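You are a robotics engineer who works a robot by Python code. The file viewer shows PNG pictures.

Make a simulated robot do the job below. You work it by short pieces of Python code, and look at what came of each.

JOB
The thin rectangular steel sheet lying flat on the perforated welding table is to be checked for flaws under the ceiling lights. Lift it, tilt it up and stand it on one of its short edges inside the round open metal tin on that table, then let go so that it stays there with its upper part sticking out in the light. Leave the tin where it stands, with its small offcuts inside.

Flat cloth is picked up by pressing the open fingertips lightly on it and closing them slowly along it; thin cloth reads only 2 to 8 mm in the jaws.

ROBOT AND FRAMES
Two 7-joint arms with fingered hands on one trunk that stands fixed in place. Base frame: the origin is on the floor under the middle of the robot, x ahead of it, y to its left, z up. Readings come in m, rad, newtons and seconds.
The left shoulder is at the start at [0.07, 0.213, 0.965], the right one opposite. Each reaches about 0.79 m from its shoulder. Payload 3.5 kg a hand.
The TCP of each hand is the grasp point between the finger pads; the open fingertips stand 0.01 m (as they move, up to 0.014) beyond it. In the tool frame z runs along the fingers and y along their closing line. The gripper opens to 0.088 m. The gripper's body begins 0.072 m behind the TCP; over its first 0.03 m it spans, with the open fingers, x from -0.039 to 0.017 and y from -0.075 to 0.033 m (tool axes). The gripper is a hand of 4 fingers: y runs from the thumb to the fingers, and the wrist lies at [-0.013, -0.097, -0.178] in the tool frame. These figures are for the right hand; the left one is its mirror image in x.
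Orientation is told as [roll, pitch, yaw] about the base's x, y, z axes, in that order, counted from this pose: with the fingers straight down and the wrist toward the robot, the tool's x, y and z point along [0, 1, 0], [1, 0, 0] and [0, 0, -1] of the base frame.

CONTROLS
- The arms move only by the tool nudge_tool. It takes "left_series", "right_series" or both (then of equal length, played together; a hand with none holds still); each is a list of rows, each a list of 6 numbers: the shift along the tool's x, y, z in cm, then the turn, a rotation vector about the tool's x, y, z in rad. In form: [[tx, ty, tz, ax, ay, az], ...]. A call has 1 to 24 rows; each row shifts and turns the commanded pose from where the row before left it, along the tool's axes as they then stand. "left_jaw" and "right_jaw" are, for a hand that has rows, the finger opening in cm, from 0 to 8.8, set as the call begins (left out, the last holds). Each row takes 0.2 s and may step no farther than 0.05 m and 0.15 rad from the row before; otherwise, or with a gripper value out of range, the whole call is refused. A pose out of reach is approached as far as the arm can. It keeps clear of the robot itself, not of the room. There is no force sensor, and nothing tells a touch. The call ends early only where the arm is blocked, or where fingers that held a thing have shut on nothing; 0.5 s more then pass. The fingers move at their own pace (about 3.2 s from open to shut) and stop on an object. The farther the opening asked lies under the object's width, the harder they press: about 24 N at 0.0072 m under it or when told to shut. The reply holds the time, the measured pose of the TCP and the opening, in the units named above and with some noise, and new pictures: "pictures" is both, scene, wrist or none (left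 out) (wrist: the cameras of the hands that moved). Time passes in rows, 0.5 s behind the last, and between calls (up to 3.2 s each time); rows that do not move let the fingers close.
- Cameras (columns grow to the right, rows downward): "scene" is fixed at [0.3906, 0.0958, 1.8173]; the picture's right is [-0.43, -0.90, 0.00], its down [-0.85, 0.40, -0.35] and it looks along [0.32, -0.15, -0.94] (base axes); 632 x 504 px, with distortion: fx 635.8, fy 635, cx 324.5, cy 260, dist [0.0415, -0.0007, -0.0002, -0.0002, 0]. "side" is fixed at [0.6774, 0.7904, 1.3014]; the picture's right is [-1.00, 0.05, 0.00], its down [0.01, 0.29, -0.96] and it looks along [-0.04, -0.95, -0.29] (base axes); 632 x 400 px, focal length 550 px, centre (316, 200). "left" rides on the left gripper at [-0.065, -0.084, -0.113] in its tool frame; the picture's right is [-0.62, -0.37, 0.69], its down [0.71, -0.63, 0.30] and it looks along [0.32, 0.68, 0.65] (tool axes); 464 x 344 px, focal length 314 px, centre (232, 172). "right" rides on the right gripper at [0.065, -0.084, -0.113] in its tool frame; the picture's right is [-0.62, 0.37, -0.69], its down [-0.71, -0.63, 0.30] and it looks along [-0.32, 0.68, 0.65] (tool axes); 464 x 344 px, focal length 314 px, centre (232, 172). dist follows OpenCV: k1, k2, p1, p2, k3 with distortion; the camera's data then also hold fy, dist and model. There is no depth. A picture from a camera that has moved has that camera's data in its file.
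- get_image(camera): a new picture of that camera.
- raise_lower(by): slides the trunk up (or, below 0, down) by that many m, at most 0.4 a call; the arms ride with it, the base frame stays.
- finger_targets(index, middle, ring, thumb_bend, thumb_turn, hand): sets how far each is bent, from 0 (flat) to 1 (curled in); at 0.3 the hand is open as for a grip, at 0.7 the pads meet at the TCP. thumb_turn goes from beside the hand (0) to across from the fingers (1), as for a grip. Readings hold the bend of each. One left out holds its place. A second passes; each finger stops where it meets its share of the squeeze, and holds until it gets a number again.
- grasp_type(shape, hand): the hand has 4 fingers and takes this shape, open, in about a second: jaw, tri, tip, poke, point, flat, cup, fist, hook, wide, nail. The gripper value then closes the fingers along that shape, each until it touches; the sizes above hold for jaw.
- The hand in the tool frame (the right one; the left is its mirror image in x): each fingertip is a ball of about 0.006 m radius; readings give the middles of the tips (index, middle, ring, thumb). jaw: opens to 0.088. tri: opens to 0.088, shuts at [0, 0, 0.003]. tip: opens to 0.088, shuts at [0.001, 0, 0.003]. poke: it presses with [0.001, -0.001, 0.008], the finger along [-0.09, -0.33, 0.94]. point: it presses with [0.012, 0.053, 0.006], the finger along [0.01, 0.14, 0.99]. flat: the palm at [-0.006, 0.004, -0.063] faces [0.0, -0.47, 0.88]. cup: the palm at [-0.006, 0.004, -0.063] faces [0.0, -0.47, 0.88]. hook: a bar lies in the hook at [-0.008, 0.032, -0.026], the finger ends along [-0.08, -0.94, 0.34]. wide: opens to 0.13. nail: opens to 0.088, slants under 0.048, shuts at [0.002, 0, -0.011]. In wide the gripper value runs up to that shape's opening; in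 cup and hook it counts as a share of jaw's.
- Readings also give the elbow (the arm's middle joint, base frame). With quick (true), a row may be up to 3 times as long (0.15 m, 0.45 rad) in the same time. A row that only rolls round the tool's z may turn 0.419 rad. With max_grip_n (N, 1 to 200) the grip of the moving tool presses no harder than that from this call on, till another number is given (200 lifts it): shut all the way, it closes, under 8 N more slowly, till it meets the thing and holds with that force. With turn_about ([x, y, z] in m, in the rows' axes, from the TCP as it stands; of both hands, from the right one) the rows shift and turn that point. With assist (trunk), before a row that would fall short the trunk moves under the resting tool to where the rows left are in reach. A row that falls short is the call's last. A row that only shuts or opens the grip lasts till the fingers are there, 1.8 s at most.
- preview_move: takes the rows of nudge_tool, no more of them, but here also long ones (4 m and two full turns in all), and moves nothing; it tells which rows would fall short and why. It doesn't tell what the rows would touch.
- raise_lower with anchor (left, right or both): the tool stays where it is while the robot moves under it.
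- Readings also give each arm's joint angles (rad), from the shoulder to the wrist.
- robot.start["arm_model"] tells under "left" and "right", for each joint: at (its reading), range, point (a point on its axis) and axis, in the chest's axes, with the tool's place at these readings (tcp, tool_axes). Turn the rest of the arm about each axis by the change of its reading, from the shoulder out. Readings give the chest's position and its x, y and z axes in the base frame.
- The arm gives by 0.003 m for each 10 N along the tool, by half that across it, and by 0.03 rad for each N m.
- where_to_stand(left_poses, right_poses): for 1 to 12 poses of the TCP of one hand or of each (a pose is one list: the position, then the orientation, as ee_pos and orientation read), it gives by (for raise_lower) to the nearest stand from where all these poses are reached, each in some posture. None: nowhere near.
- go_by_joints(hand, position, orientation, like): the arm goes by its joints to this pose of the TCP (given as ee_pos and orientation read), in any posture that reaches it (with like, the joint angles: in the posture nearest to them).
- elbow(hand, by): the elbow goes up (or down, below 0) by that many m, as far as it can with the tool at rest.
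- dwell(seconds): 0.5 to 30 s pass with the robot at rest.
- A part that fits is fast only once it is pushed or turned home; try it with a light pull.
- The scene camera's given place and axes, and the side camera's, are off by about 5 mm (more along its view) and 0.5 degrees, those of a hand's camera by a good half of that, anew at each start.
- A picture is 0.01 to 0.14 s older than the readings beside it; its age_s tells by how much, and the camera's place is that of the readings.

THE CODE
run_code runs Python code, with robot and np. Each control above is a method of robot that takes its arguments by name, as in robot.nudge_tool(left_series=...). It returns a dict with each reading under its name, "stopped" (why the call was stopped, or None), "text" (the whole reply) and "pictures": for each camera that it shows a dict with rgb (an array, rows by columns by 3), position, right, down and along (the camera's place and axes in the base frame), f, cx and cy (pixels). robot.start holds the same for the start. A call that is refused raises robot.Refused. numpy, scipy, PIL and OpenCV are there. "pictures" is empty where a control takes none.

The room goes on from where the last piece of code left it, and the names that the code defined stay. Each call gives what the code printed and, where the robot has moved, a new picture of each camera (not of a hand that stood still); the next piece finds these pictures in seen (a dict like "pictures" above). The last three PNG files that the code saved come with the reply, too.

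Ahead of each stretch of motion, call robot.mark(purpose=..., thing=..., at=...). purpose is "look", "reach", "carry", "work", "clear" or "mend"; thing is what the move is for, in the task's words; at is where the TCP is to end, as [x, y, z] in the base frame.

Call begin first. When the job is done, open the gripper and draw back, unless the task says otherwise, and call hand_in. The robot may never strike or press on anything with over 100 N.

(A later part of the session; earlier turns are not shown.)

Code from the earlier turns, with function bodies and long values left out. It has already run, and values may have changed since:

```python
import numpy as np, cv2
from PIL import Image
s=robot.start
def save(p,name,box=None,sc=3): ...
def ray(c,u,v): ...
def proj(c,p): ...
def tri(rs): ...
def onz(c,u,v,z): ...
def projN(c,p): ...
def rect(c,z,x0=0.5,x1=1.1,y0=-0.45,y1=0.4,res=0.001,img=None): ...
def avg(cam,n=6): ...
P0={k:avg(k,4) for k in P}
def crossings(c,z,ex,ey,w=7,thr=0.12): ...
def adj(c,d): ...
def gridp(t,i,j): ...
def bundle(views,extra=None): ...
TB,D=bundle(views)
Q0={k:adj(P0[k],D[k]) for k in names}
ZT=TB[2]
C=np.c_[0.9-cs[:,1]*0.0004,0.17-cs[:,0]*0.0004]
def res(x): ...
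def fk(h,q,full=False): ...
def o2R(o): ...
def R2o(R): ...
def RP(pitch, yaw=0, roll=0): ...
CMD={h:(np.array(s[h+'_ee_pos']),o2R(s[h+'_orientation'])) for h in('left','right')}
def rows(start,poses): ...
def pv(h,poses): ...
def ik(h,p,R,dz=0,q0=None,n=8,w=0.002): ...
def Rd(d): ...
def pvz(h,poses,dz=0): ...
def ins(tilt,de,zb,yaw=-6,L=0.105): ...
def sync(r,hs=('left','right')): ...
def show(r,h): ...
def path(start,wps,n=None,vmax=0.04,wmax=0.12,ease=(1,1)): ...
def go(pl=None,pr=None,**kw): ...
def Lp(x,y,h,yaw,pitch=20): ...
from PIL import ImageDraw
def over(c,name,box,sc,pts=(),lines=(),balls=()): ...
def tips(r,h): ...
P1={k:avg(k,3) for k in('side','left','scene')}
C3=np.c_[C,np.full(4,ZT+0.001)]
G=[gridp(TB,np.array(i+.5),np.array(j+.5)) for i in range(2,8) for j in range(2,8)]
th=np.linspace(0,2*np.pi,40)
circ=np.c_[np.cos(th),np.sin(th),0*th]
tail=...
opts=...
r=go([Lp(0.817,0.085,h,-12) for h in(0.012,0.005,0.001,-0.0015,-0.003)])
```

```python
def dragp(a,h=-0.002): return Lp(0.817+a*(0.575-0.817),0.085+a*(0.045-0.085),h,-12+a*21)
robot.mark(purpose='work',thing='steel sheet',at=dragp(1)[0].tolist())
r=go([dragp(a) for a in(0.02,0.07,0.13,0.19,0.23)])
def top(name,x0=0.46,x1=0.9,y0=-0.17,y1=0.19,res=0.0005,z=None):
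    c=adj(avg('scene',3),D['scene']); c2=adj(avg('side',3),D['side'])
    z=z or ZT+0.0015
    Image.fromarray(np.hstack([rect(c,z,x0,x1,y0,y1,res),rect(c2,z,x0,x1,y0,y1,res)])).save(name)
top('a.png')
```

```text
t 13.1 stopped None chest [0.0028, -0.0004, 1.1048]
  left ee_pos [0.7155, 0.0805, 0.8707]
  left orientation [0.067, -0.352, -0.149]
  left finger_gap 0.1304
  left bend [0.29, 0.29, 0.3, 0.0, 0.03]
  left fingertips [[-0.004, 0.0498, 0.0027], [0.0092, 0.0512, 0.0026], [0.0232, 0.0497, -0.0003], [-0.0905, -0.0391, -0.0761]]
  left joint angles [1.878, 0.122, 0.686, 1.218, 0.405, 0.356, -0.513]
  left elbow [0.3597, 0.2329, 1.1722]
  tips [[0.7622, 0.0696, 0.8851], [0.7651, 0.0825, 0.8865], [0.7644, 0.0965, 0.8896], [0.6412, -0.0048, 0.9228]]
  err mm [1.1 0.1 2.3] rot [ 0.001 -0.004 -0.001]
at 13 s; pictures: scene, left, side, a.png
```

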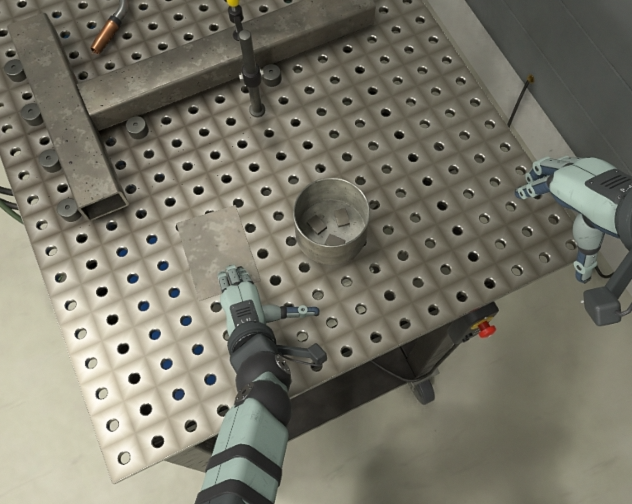

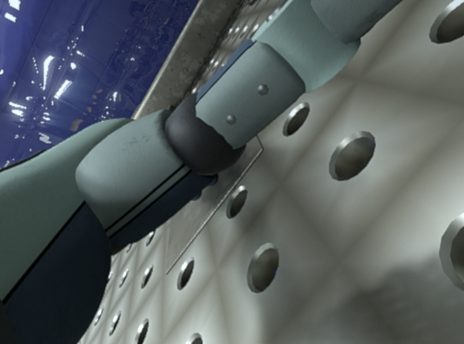

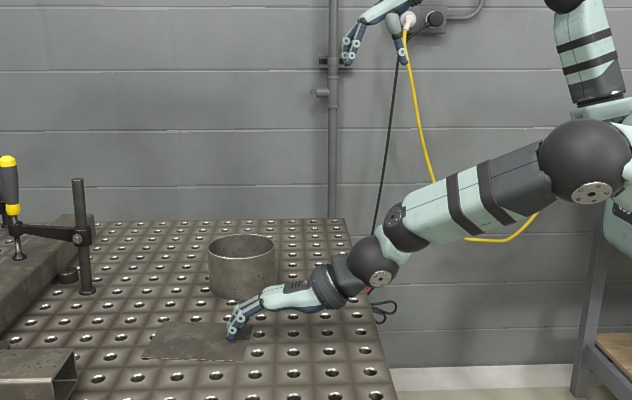

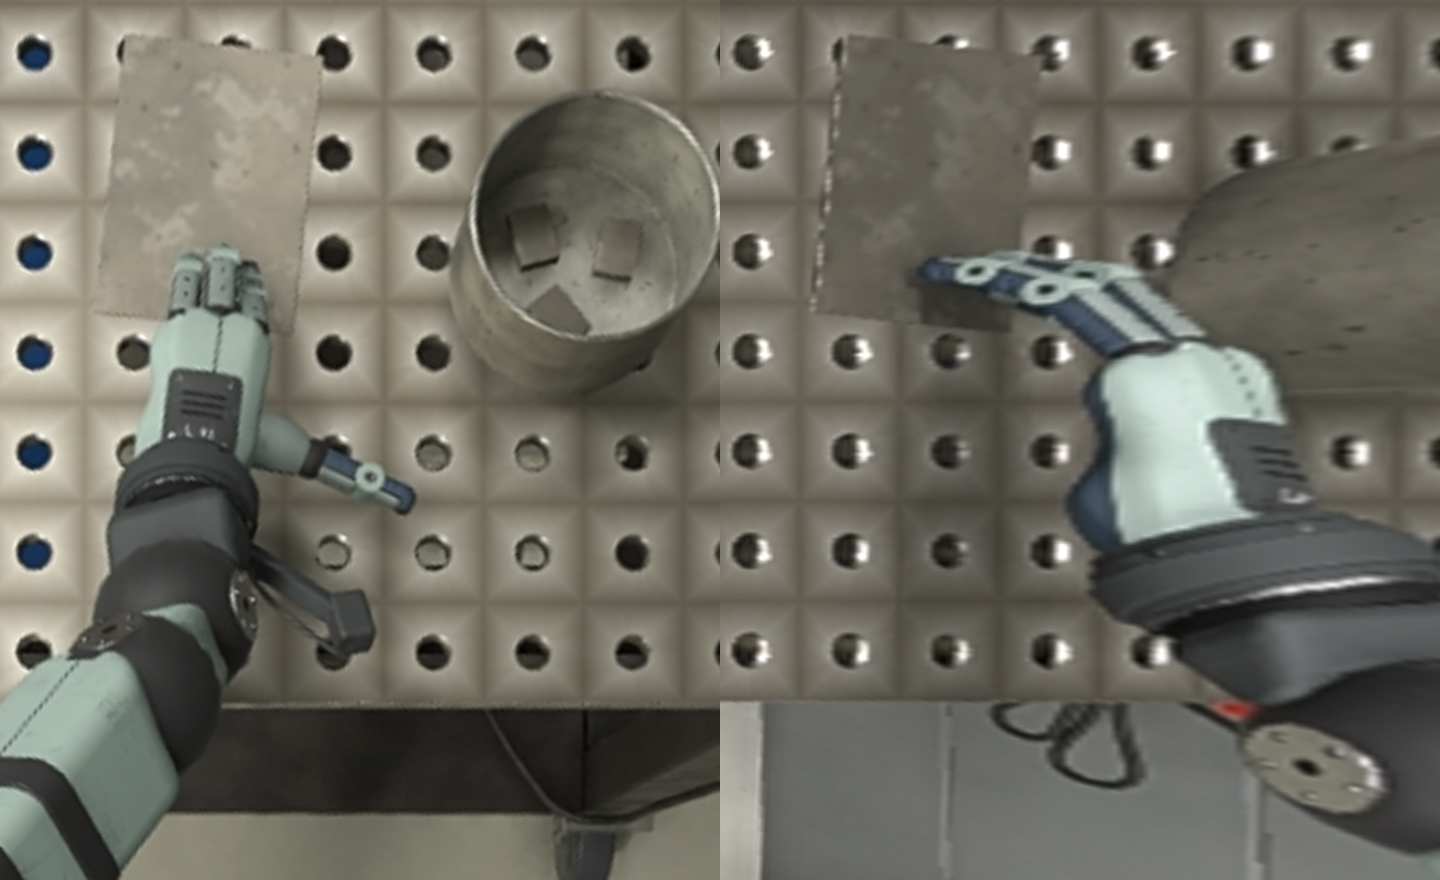

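```python
def grayrect(c,x0,x1,y0,y1,res=0.0005,z=None): return cv2.cvtColor(rect(c,z or ZT+0.0015,x0,x1,y0,y1,res),cv2.COLOR_RGB2GRAY).astype('f4')
c=adj(avg('scene',4),D['scene'])
A=grayrect(Q0['scene'],0.70,0.9,0.0,0.17,0.0004);B=grayrect(c,0.70,0.9,0.0,0.17,0.0004)
Image.fromarray(np.clip(np.hstack([A,B,128+4*(B*A[:200].mean()/B[:200].mean()-A)]),0,255).astype('u1')).save('a.png')
over(adj(avg('side',4),D['side']),'b.png',(190,290,280,370),12,pts=C3,balls=tips(r,'left'))
```

```text
at 13 s; pictures: a.png, b.png
```

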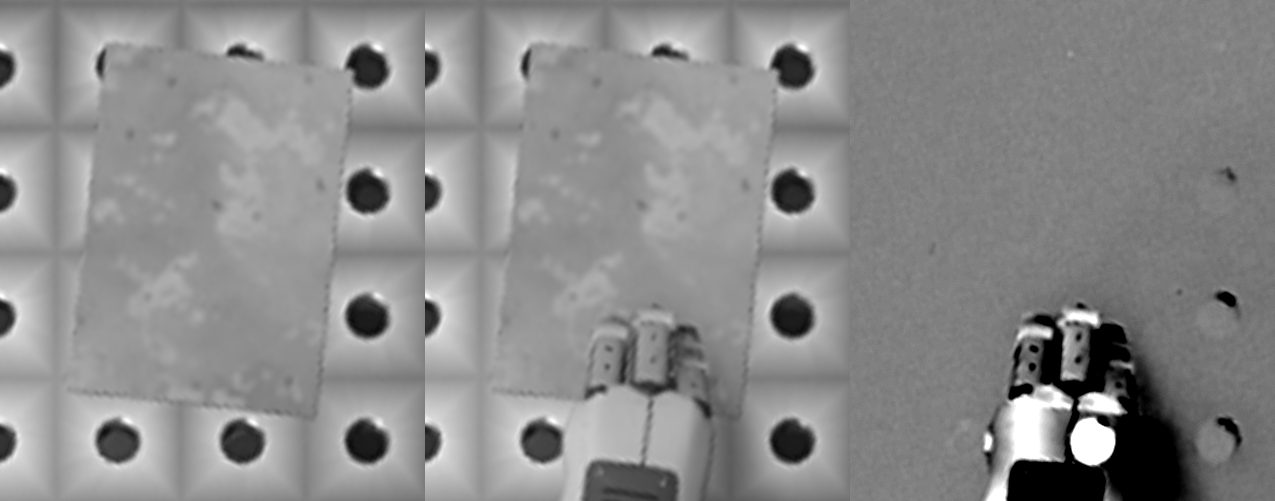

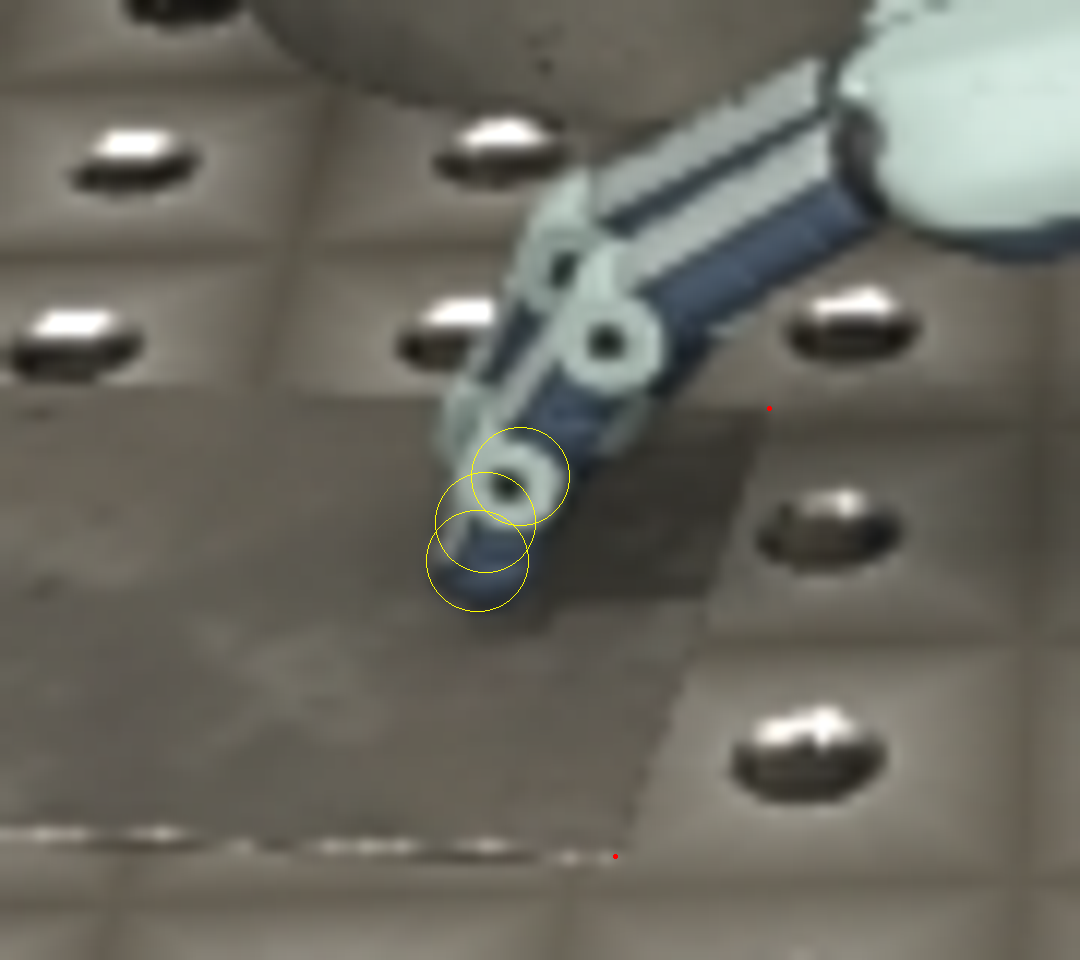

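```python
robot.mark(purpose='mend',thing='steel sheet',at=dragp(1)[0].tolist())
r=go([dragp(0.23,-0.005),dragp(0.23,-0.008),dragp(0.24,-0.008),dragp(0.26,-0.008),dragp(0.28,-0.008)])
top('a.png')
```

```text
t 14.5 stopped None chest [0.0025, -0.0003, 1.1048]
  left ee_pos [0.7035, 0.0776, 0.8678]
  left orientation [0.069, -0.365, -0.131]
  left finger_gap 0.1315
  left bend [0.28, 0.27, 0.3, 0.0, 0.03]
  left fingertips [[-0.0048, 0.0527, 0.001], [0.0102, 0.0545, 0.0022], [0.0232, 0.0497, -0.0003], [-0.0905, -0.0391, -0.0761]]
  left joint angles [1.887, 0.122, 0.693, 1.274, 0.436, 0.419, -0.471]
  left elbow [0.3582, 0.2312, 1.1736]
  tips [[0.7522, 0.0664, 0.8854], [0.7559, 0.0811, 0.8859], [0.7519, 0.0946, 0.8873], [0.6302, -0.0091, 0.9189]]
  err mm [1.2 0.1 5.4] rot [ 0.002 -0.017 -0.001]
at 14 s; pictures: scene, left, side, a.png
```

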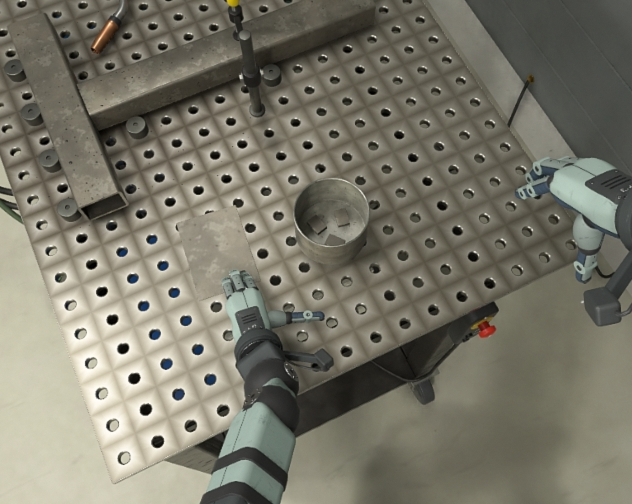

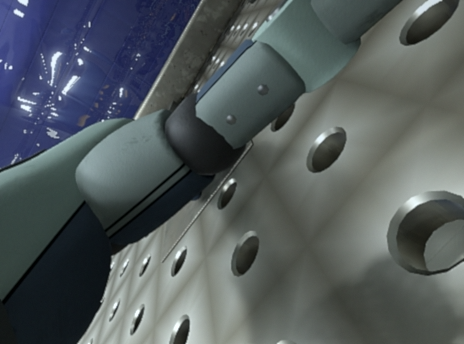

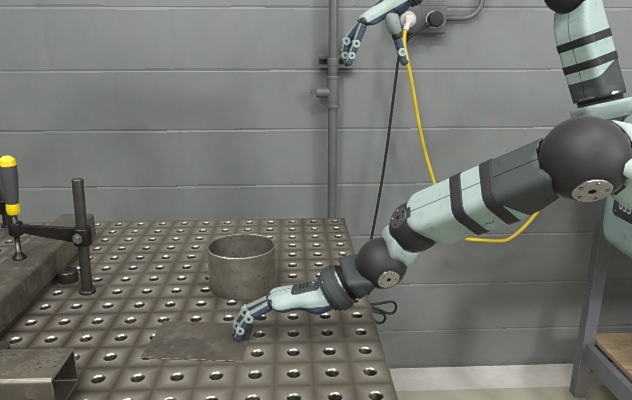

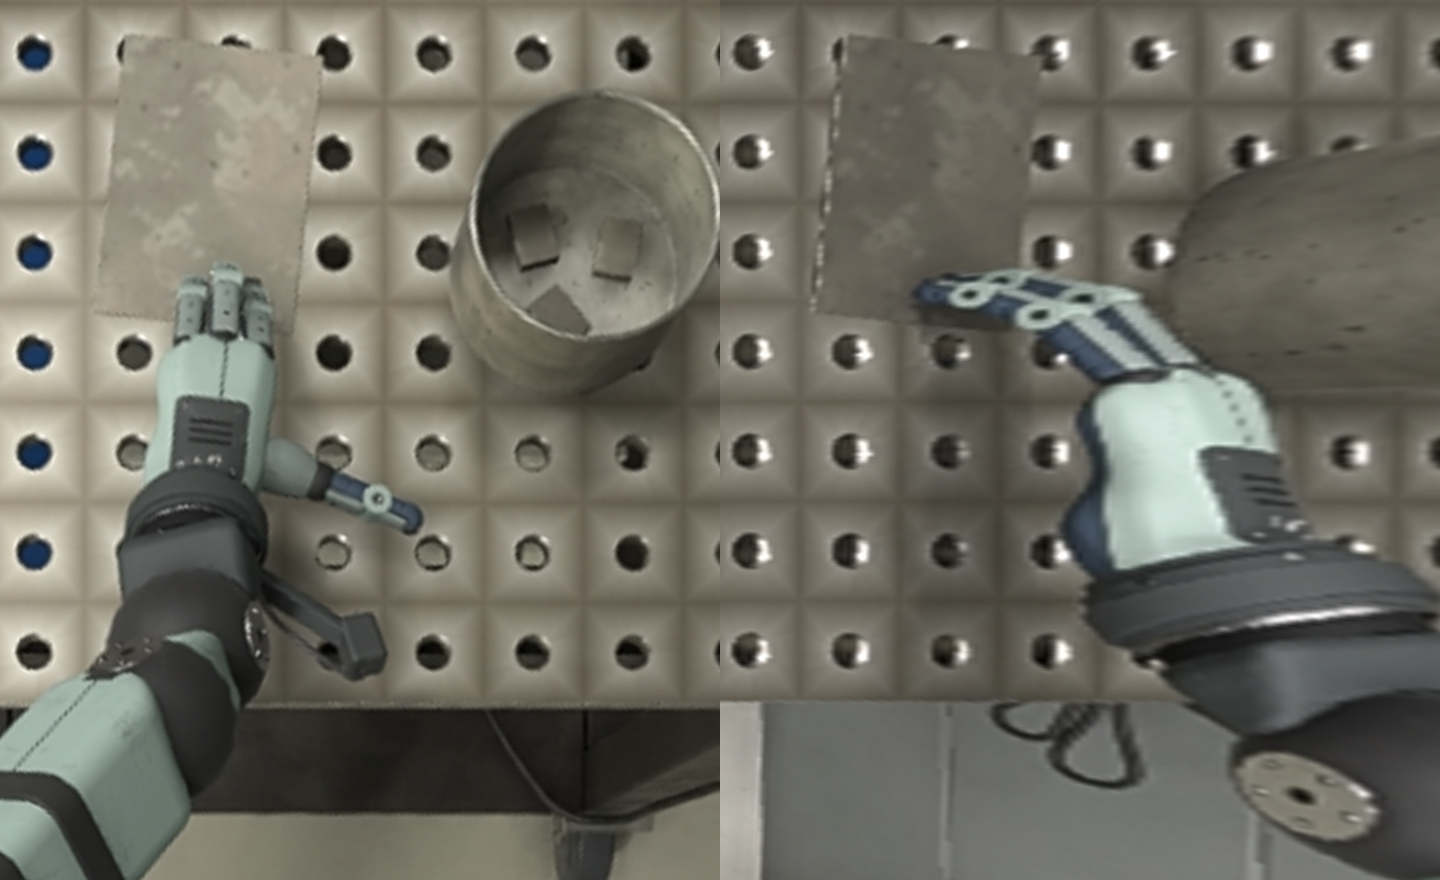

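```python
cr=avg('right',6); cl=avg('left',6)
rr={'right_ee_pos':CMD['right'][0],'right_orientation':R2o(CMD['right'][1]),'right_fingertips':s['right_fingertips']}
over(adj(cr,D['right']),'a.png',(215,130,305,215),12,balls=tips(rr,'right'))
a=Image.fromarray(P0['side']['rgb']).crop((400,70,440,115)).resize((640,720),Image.BICUBIC); b=Image.fromarray(P0['side']['rgb']).crop((498,68,538,113)).resize((640,720),Image.BICUBIC)
Image.fromarray((255*(np.hstack([a,b])/255)**0.7).astype('u1')).save('b.png')
save(P1['left'],'c.png',(310,155,390,235),12)
```

```text
at 14 s; pictures: a.png, b.png, c.png
```

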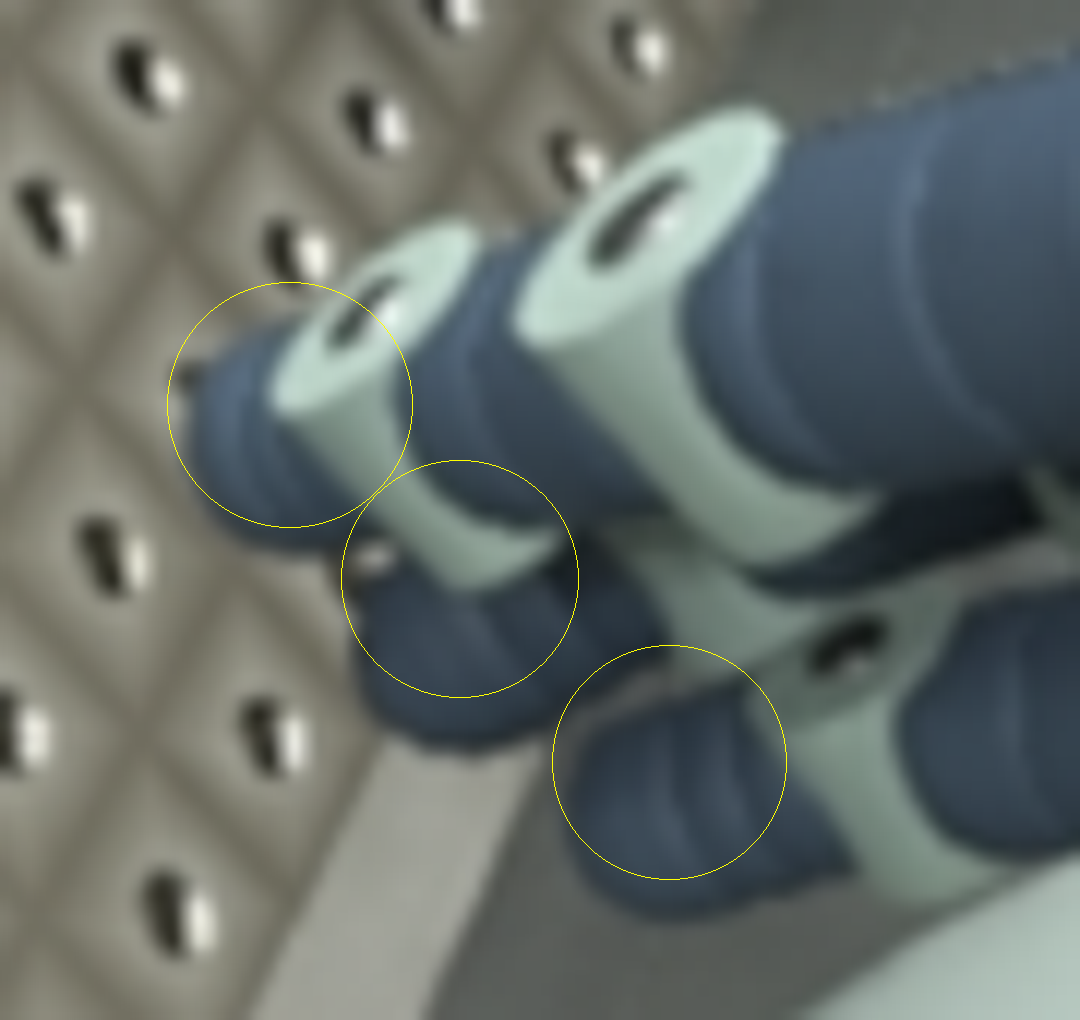

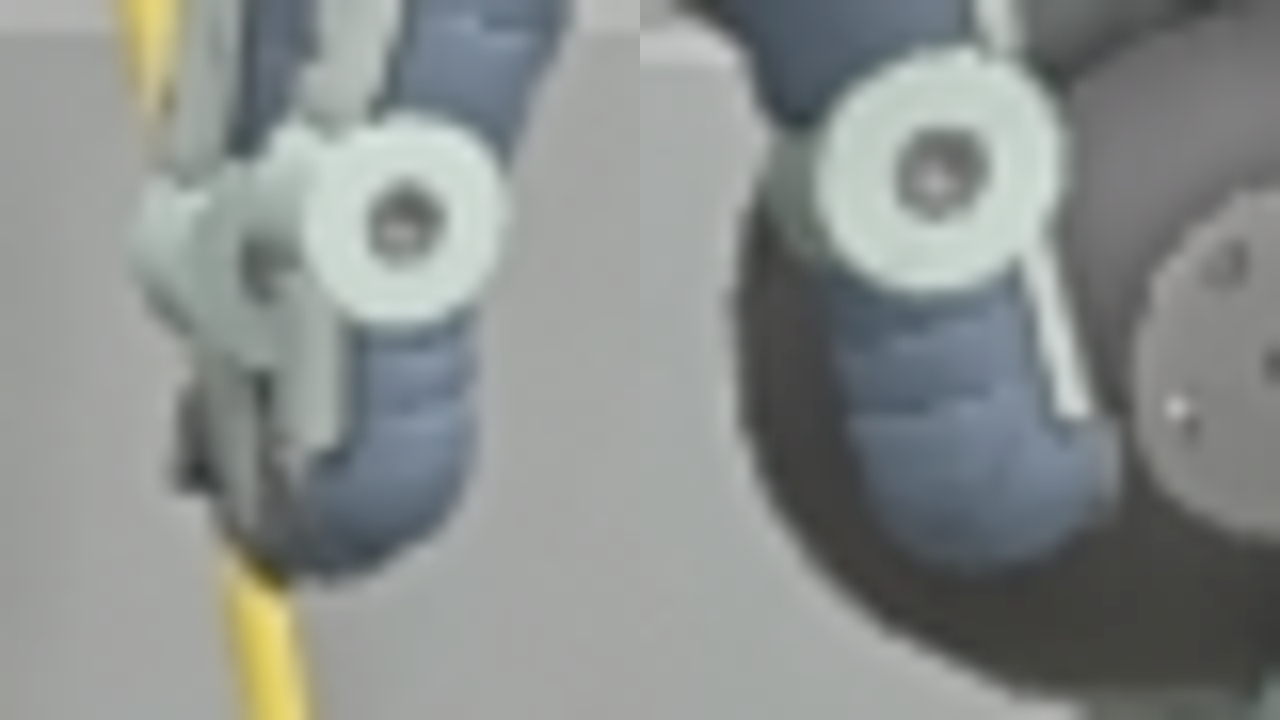

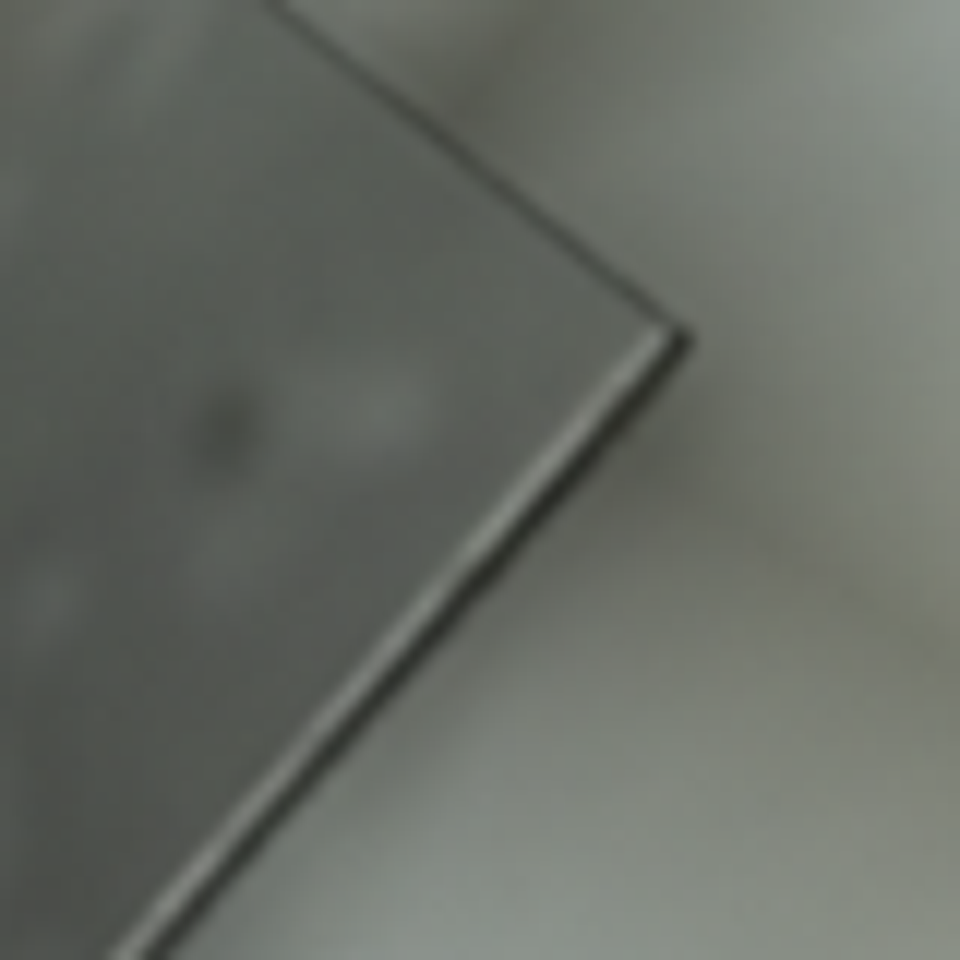

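```python
ZT=0.8790
TI=np.array([-0.0053,0.0488,0.0016])
def Fp(T,x,y,h,yaw,pitch,roll):
    R=RP(pitch,yaw,roll); return (np.array([x,y,ZT+0.006+h])-R@T,R)
up=Fp(TI,0.76,0.08,0.02,-8,21,3.5)
for pitch in(24,28,32):
    for x,y,yaw in((0.84,0.142,-6),(0.85,0.142,-6),(0.858,0.142,-6),(0.865,0.142,-6),(0.825,0.02,-14),(0.833,0.02,-14),(0.84,0.02,-14)):
        print(pitch,x,y,round(np.hypot(x-0.071,y-0.213),3),pvz('left',[up,Fp(TI,x,y,0.012,yaw,pitch,3),Fp(TI,x,y,-0.003,yaw,pitch,3)])[:110])
```

```text
24 0.84 0.142 0.772 every row is in reach
24 0.85 0.142 0.782 every row is in reach
24 0.858 0.142 0.79 left hand would fall short: row 3 (row 3: the arm is stretched; short by 0.016 m and 0.0 rad; the last pose is
24 0.865 0.142 0.797 left hand would fall short: row 2, 3 (row 2: the arm is stretched; short by 0.011 m and 0.0 rad; the last pose
24 0.825 0.02 0.778 every row is in reach
24 0.833 0.02 0.786 every row is in reach
24 0.84 0.02 0.793 left hand would fall short: row 2, 3 (row 2: the arm is stretched; short by 0.006 m and 0.0 rad; the last pose
28 0.84 0.142 0.772 every row is in reach
28 0.85 0.142 0.782 every row is in reach
28 0.858 0.142 0.79 every row is in reach
28 0.865 0.142 0.797 left hand would fall short: row 2, 3 (row 2: the arm is stretched; short by 0.007 m and 0.0 rad; the last pose
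28 0.825 0.02 0.778 every row is in reach
28 0.833 0.02 0.786 every row is in reach
28 0.84 0.02 0.793 left hand would fall short: row 3 (row 3: the arm is stretched; short by 0.008 m and 0.0 rad; the last pose is
32 0.84 0.142 0.772 every row is in reach
32 0.85 0.142 0.782 every row is in reach
32 0.858 0.142 0.79 every row is in reach
32 0.865 0.142 0.797 left hand would fall short: row 3 (row 3: the arm is stretched; short by 0.014 m and 0.0 rad; the last pose is
32 0.825 0.02 0.778 every row is in reach
32 0.833 0.02 0.786 every row is in reach
32 0.84 0.02 0.793 every row is in reach
at 14 s; pictures: scene, side
```

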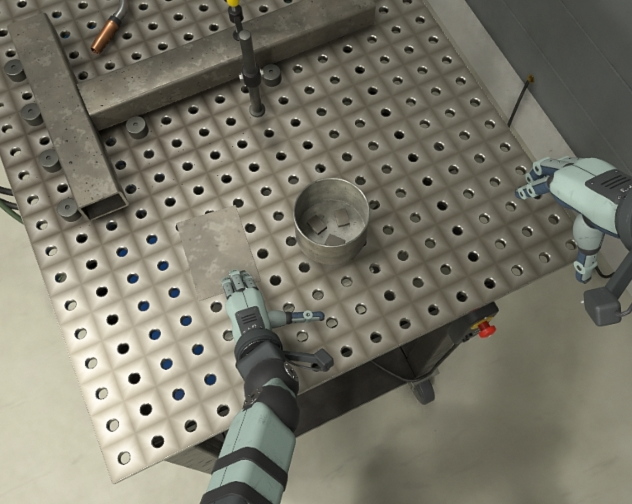

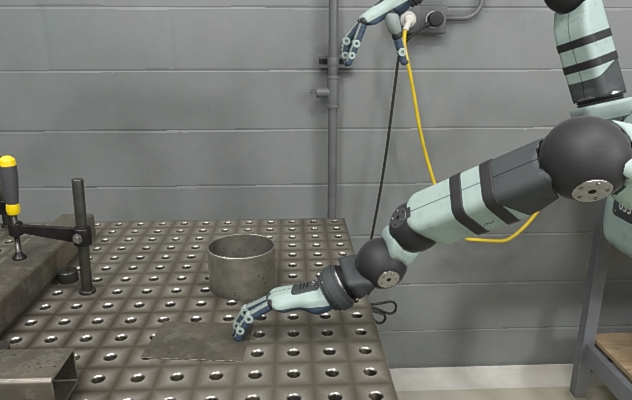

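```python
hv=Fp(TI,0.85,0.141,0.008,-8,25,3.5)
robot.mark(purpose='mend',thing='steel sheet',at=hv[0].tolist())
r=go(path(CMD['left'],[Fp(TI,0.755,0.07,0.012,-7,21,3.5),Fp(TI,0.81,0.115,0.02,-8,23,3.5),hv],n=7))
r=robot.finger_targets(middle=0.23,ring=0.325,hand='left');show(r,'left')
```

```text
t 17.0 stopped None chest [0.0037, -0.0008, 1.1032]
  left ee_pos [0.8069, 0.1529, 0.8744]
  left orientation [0.065, -0.433, -0.166]
  left finger_gap 0.1306
  left bend [0.3, 0.3, 0.3, 0.0, 0.03]
  left fingertips [[-0.0052, 0.0497, 0.0025], [0.0093, 0.0496, 0.004], [0.0232, 0.0497, -0.0003], [-0.0905, -0.0391, -0.0761]]
  left joint angles [1.611, 0.072, 0.585, 0.513, 0.147, -0.021, -0.658]
  left elbow [0.3641, 0.2161, 1.0939]
  tips [[0.8517, 0.1403, 0.8927], [0.8543, 0.1546, 0.8921], [0.8545, 0.1684, 0.8969], [0.7272, 0.0697, 0.9216]]
  err mm [ 0.5 -0.7  0.2] rot [-0.002  0.003  0.001]
t 17.8 stopped None chest [0.0038, -0.0008, 1.1032]
  left ee_pos [0.8072, 0.153, 0.8739]
  left orientation [0.065, -0.431, -0.166]
  left finger_gap 0.1306
  left bend [0.3, 0.23, 0.32, 0.0, 0.03]
  left fingertips [[-0.0052, 0.0497, 0.0025], [0.01, 0.059, 0.0016], [0.0227, 0.0484, -0.0002], [-0.0905, -0.0391, -0.0761]]
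  left joint angles [1.609, 0.072, 0.585, 0.513, 0.147, -0.023, -0.658]
  left elbow [0.3641, 0.2161, 1.0939]
  tips [[0.8521, 0.1404, 0.8921], [0.8621, 0.154, 0.8977], [0.8536, 0.1682, 0.8956], [0.7276, 0.0698, 0.9212]]
  err mm [ 0.8 -0.6 -0.3] rot [-0.001  0.005  0.001]
at 18 s; pictures: scene, left, side
```

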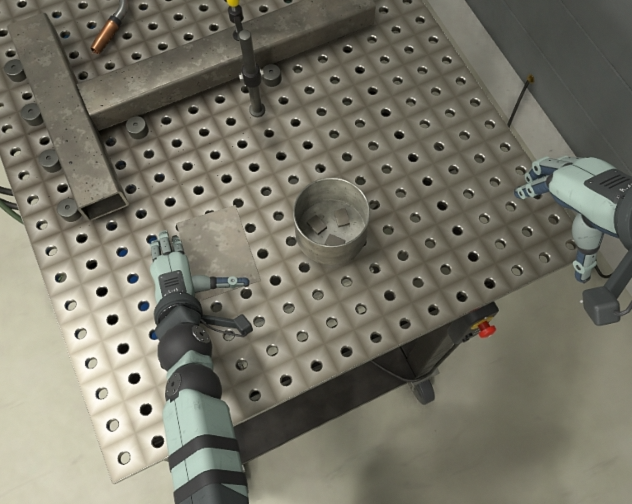

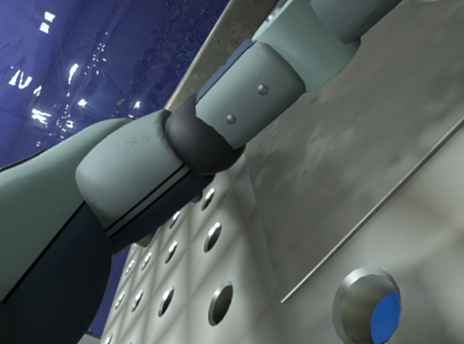

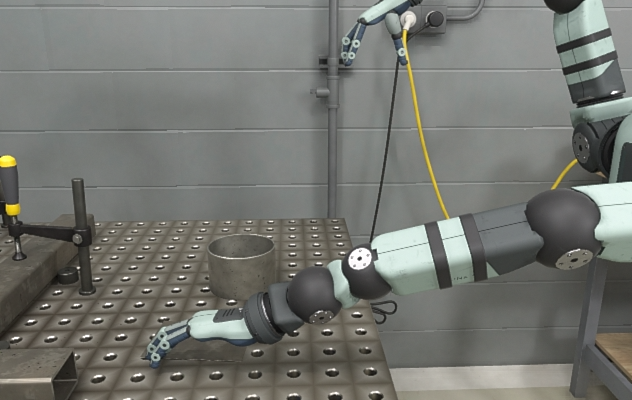

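```python
TI=np.array([-0.0052,0.0495,0.0022])
def Ip(x,y,h=-0.0035,yaw=-9,pitch=25,roll=-1): return Fp(TI,x,y,h,yaw,pitch,roll)
robot.mark(purpose='work',thing='steel sheet',at=Ip(0.795,0.083)[0].tolist())
r=go([Ip(0.850,0.1405,0.002,-8,25,1),Ip(0.850,0.140,-0.002,-8),Ip(0.850,0.138,-0.0035,-8),Ip(0.847,0.133),Ip(0.840,0.126),Ip(0.831,0.1175,yaw=-10),Ip(0.822,0.109,yaw=-11),Ip(0.817,0.104,yaw=-11.5)])
top('a.png')
```

```text
t 19.9 stopped None chest [0.0033, -0.0008, 1.1032]
  left ee_pos [0.7721, 0.1171, 0.8646]
  left orientation [-0.017, -0.437, -0.189]
  left finger_gap 0.1307
  left bend [0.29, 0.23, 0.33, 0.0, 0.03]
  left fingertips [[-0.0044, 0.0514, 0.0025], [0.01, 0.059, 0.0016], [0.0241, 0.0475, 0.0002], [-0.0905, -0.0391, -0.0761]]
  left joint angles [1.724, 0.162, 0.609, 0.892, 0.093, 0.168, -0.632]
  left elbow [0.3633, 0.2454, 1.1249]
  tips [[0.818, 0.1038, 0.8842], [0.8272, 0.1167, 0.888], [0.8191, 0.1326, 0.8842], [0.6883, 0.0423, 0.9184]]
  err mm [-1.  -0.8  2.1] rot [ 0.002 -0.001  0.005]
at 20 s; pictures: scene, left, side, a.png
```

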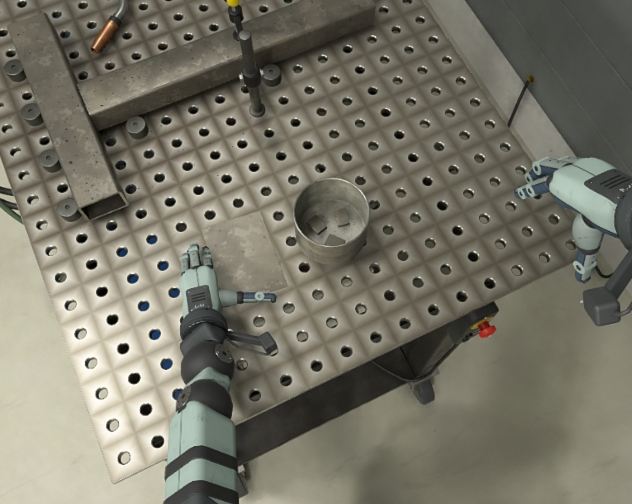

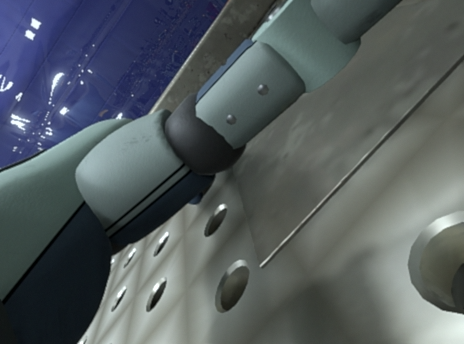

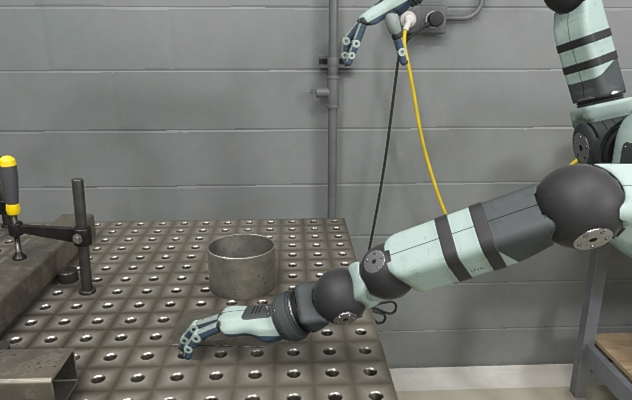

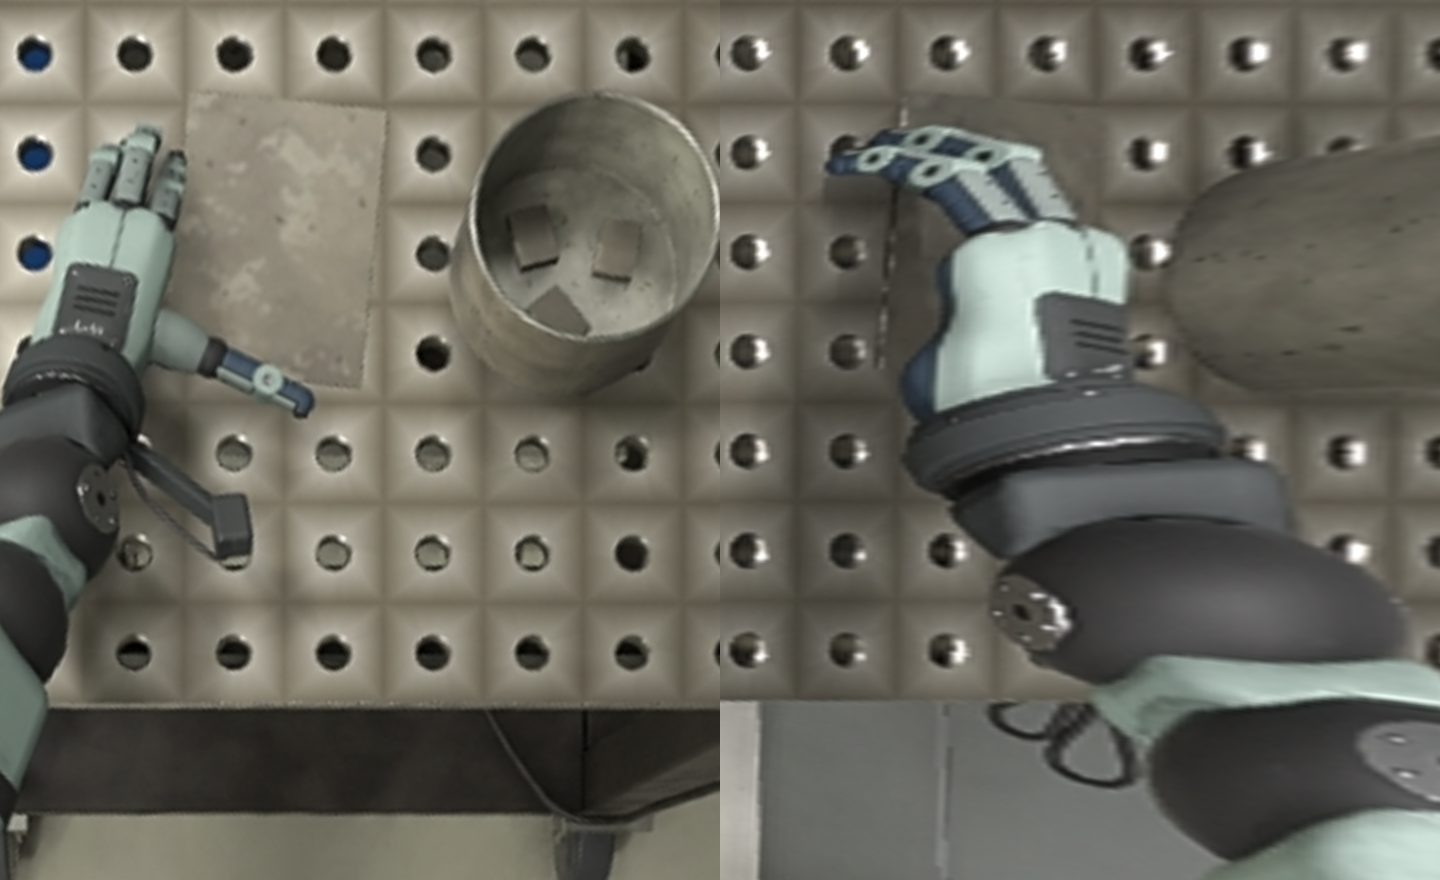

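```python
r=go([Ip(0.817-0.038*a,0.104-0.021*a,yaw=-11.5-2.5*a) for a in(0.1,0.33,0.6,0.87,1)])
top('a.png')
```

```text
t 21.4 stopped None chest [0.0032, -0.0006, 1.1036]
  left ee_pos [0.7346, 0.0983, 0.8644]
  left orientation [-0.016, -0.444, -0.233]
  left finger_gap 0.1308
  left bend [0.29, 0.23, 0.32, 0.0, 0.03]
  left fingertips [[-0.0044, 0.0514, 0.0025], [0.01, 0.059, 0.0016], [0.0249, 0.0477, 0.0004], [-0.0905, -0.0391, -0.0761]]
  left joint angles [1.806, 0.229, 0.637, 1.164, 0.087, 0.316, -0.677]
  left elbow [0.3609, 0.2659, 1.1488]
  tips [[0.7798, 0.083, 0.8843], [0.7895, 0.0955, 0.8882], [0.7826, 0.1125, 0.8842], [0.6472, 0.0273, 0.9176]]
  err mm [-1.1 -0.5  1.9] rot [ 0.001 -0.008  0.005]
at 21 s; pictures: scene, left, side, a.png
```

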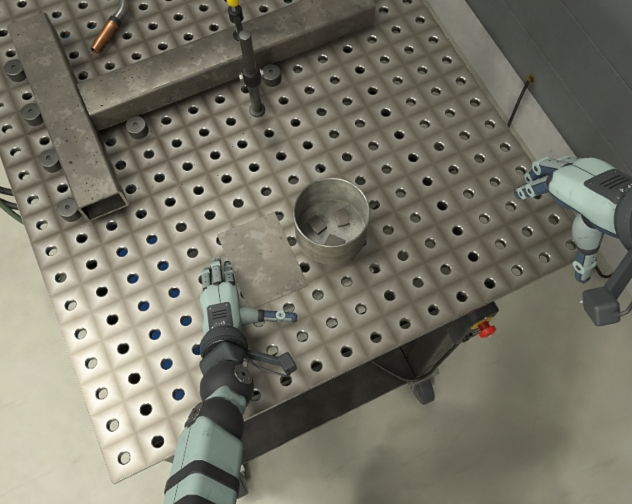

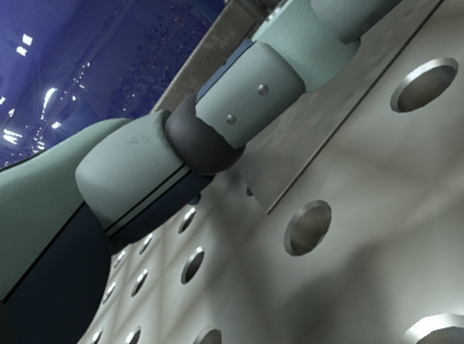

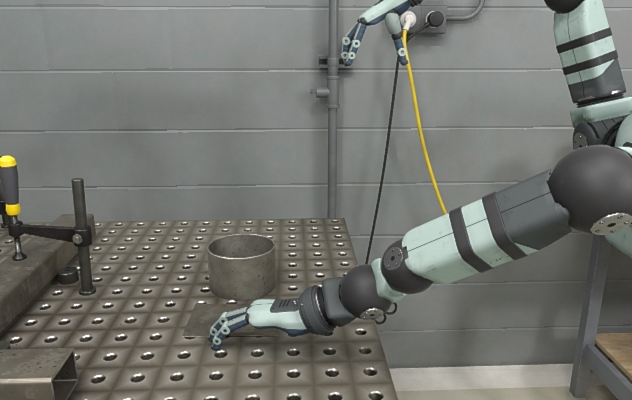

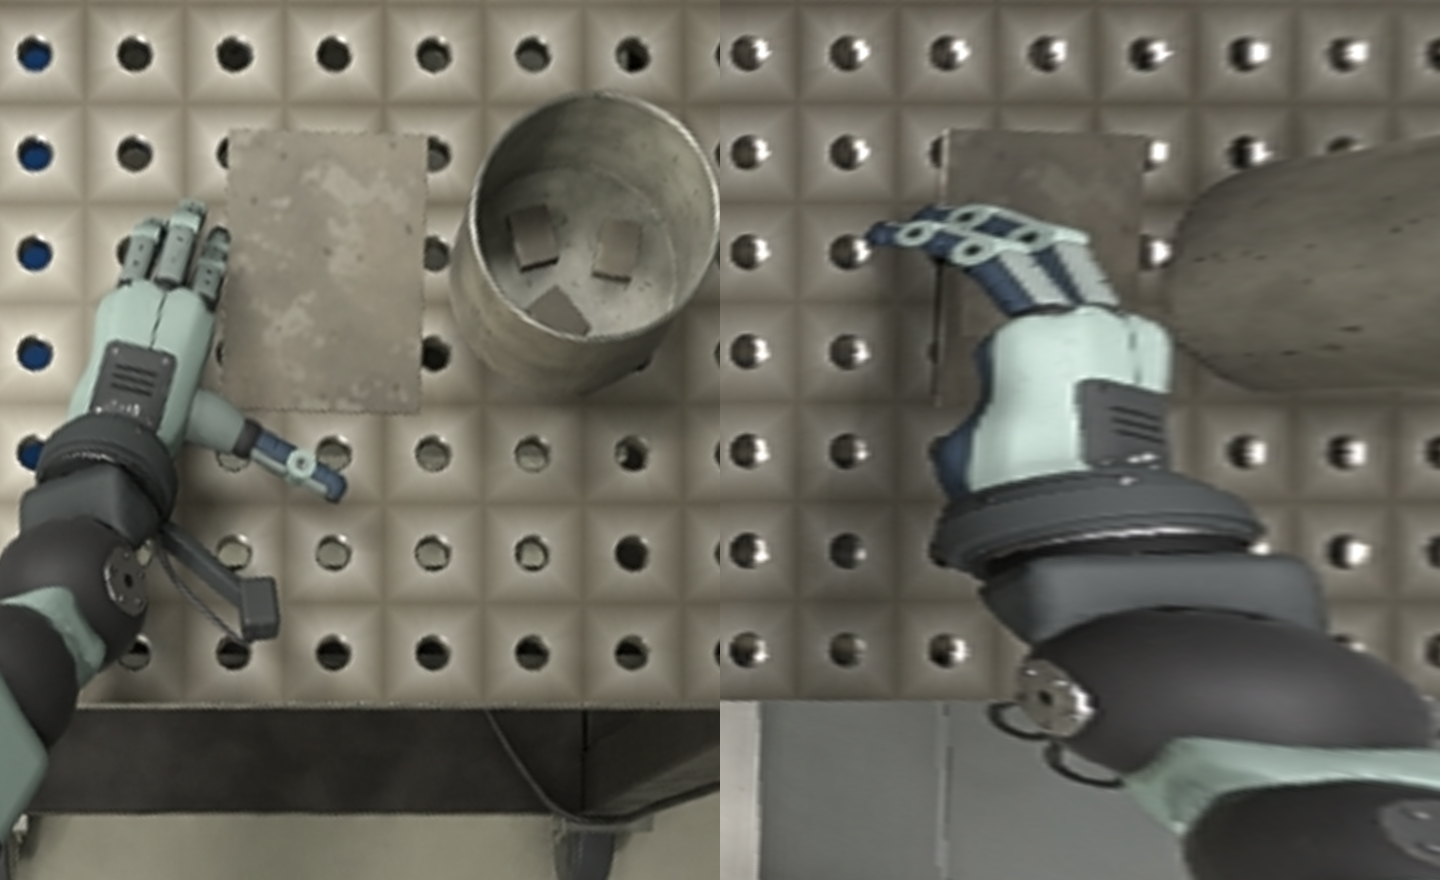

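```python
T2=np.array([-0.005,0.061,-0.0005])
print(pvz('left',[Ip(0.785,0.084,0.012,-14),Ip(0.831,0.023,0.007,-13,26),Fp(T2,0.843,0.02,0.006,-13,26,0),Fp(T2,0.843,0.02,-0.0035,-13,26,0)]))
robot.mark(purpose='reach',thing='steel sheet',at=Fp(T2,0.842,0.02,-0.0035,-13,26,0)[0].tolist())
r=go(path(CMD['left'],[Ip(0.782,0.084,0.008,-14),Ip(0.808,0.056,0.015,-14),Ip(0.830,0.023,0.007,-13,26)],n=6))
r=robot.finger_targets(index=0.21,middle=0.15,ring=0.245,hand='left');show(r,'left')
top('a.png')
```

```text
every row is in reach
t 23.5 stopped None chest [0.0037, -0.0012, 1.1036]
  left ee_pos [0.789, 0.038, 0.8742]
  left orientation [-0.02, -0.454, -0.219]
  left finger_gap 0.13
  left bend [0.3, 0.23, 0.32, 0.0, 0.03]
  left fingertips [[-0.005, 0.0496, 0.0019], [0.01, 0.059, 0.0016], [0.0228, 0.0479, -0.0008], [-0.0905, -0.0391, -0.0761]]
  left joint angles [1.606, -0.063, 0.672, 0.55, 0.178, 0.049, -0.632]
  left elbow [0.3624, 0.1777, 1.0922]
  tips [[0.8322, 0.0232, 0.8943], [0.8437, 0.036, 0.8985], [0.8358, 0.0509, 0.8955], [0.702, -0.0338, 0.9271]]
  err mm [2.2 0.  2. ] rot [-0.001 -0.    -0.001]
t 24.5 stopped None chest [0.0037, -0.0012, 1.1036]
  left ee_pos [0.7889, 0.0378, 0.8741]
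  left orientation [-0.02, -0.454, -0.22]
  left finger_gap 0.133
  left bend [0.22, 0.15, 0.24, 0.0, 0.03]
  left fingertips [[-0.0074, 0.0589, -0.002], [0.0103, 0.071, -0.0023], [0.0243, 0.0566, -0.0023], [-0.0905, -0.0391, -0.0761]]
  left joint angles [1.606, -0.065, 0.672, 0.552, 0.178, 0.049, -0.632]
  left elbow [0.3624, 0.1777, 1.0922]
  tips [[0.838, 0.0193, 0.9019], [0.8525, 0.0342, 0.9071], [0.8431, 0.0506, 0.9006], [0.7019, -0.0339, 0.927]]
  err mm [ 2.1 -0.2  1.9] rot [-0.001 -0.    -0.002]
at 25 s; pictures: scene, left, side, a.png
```

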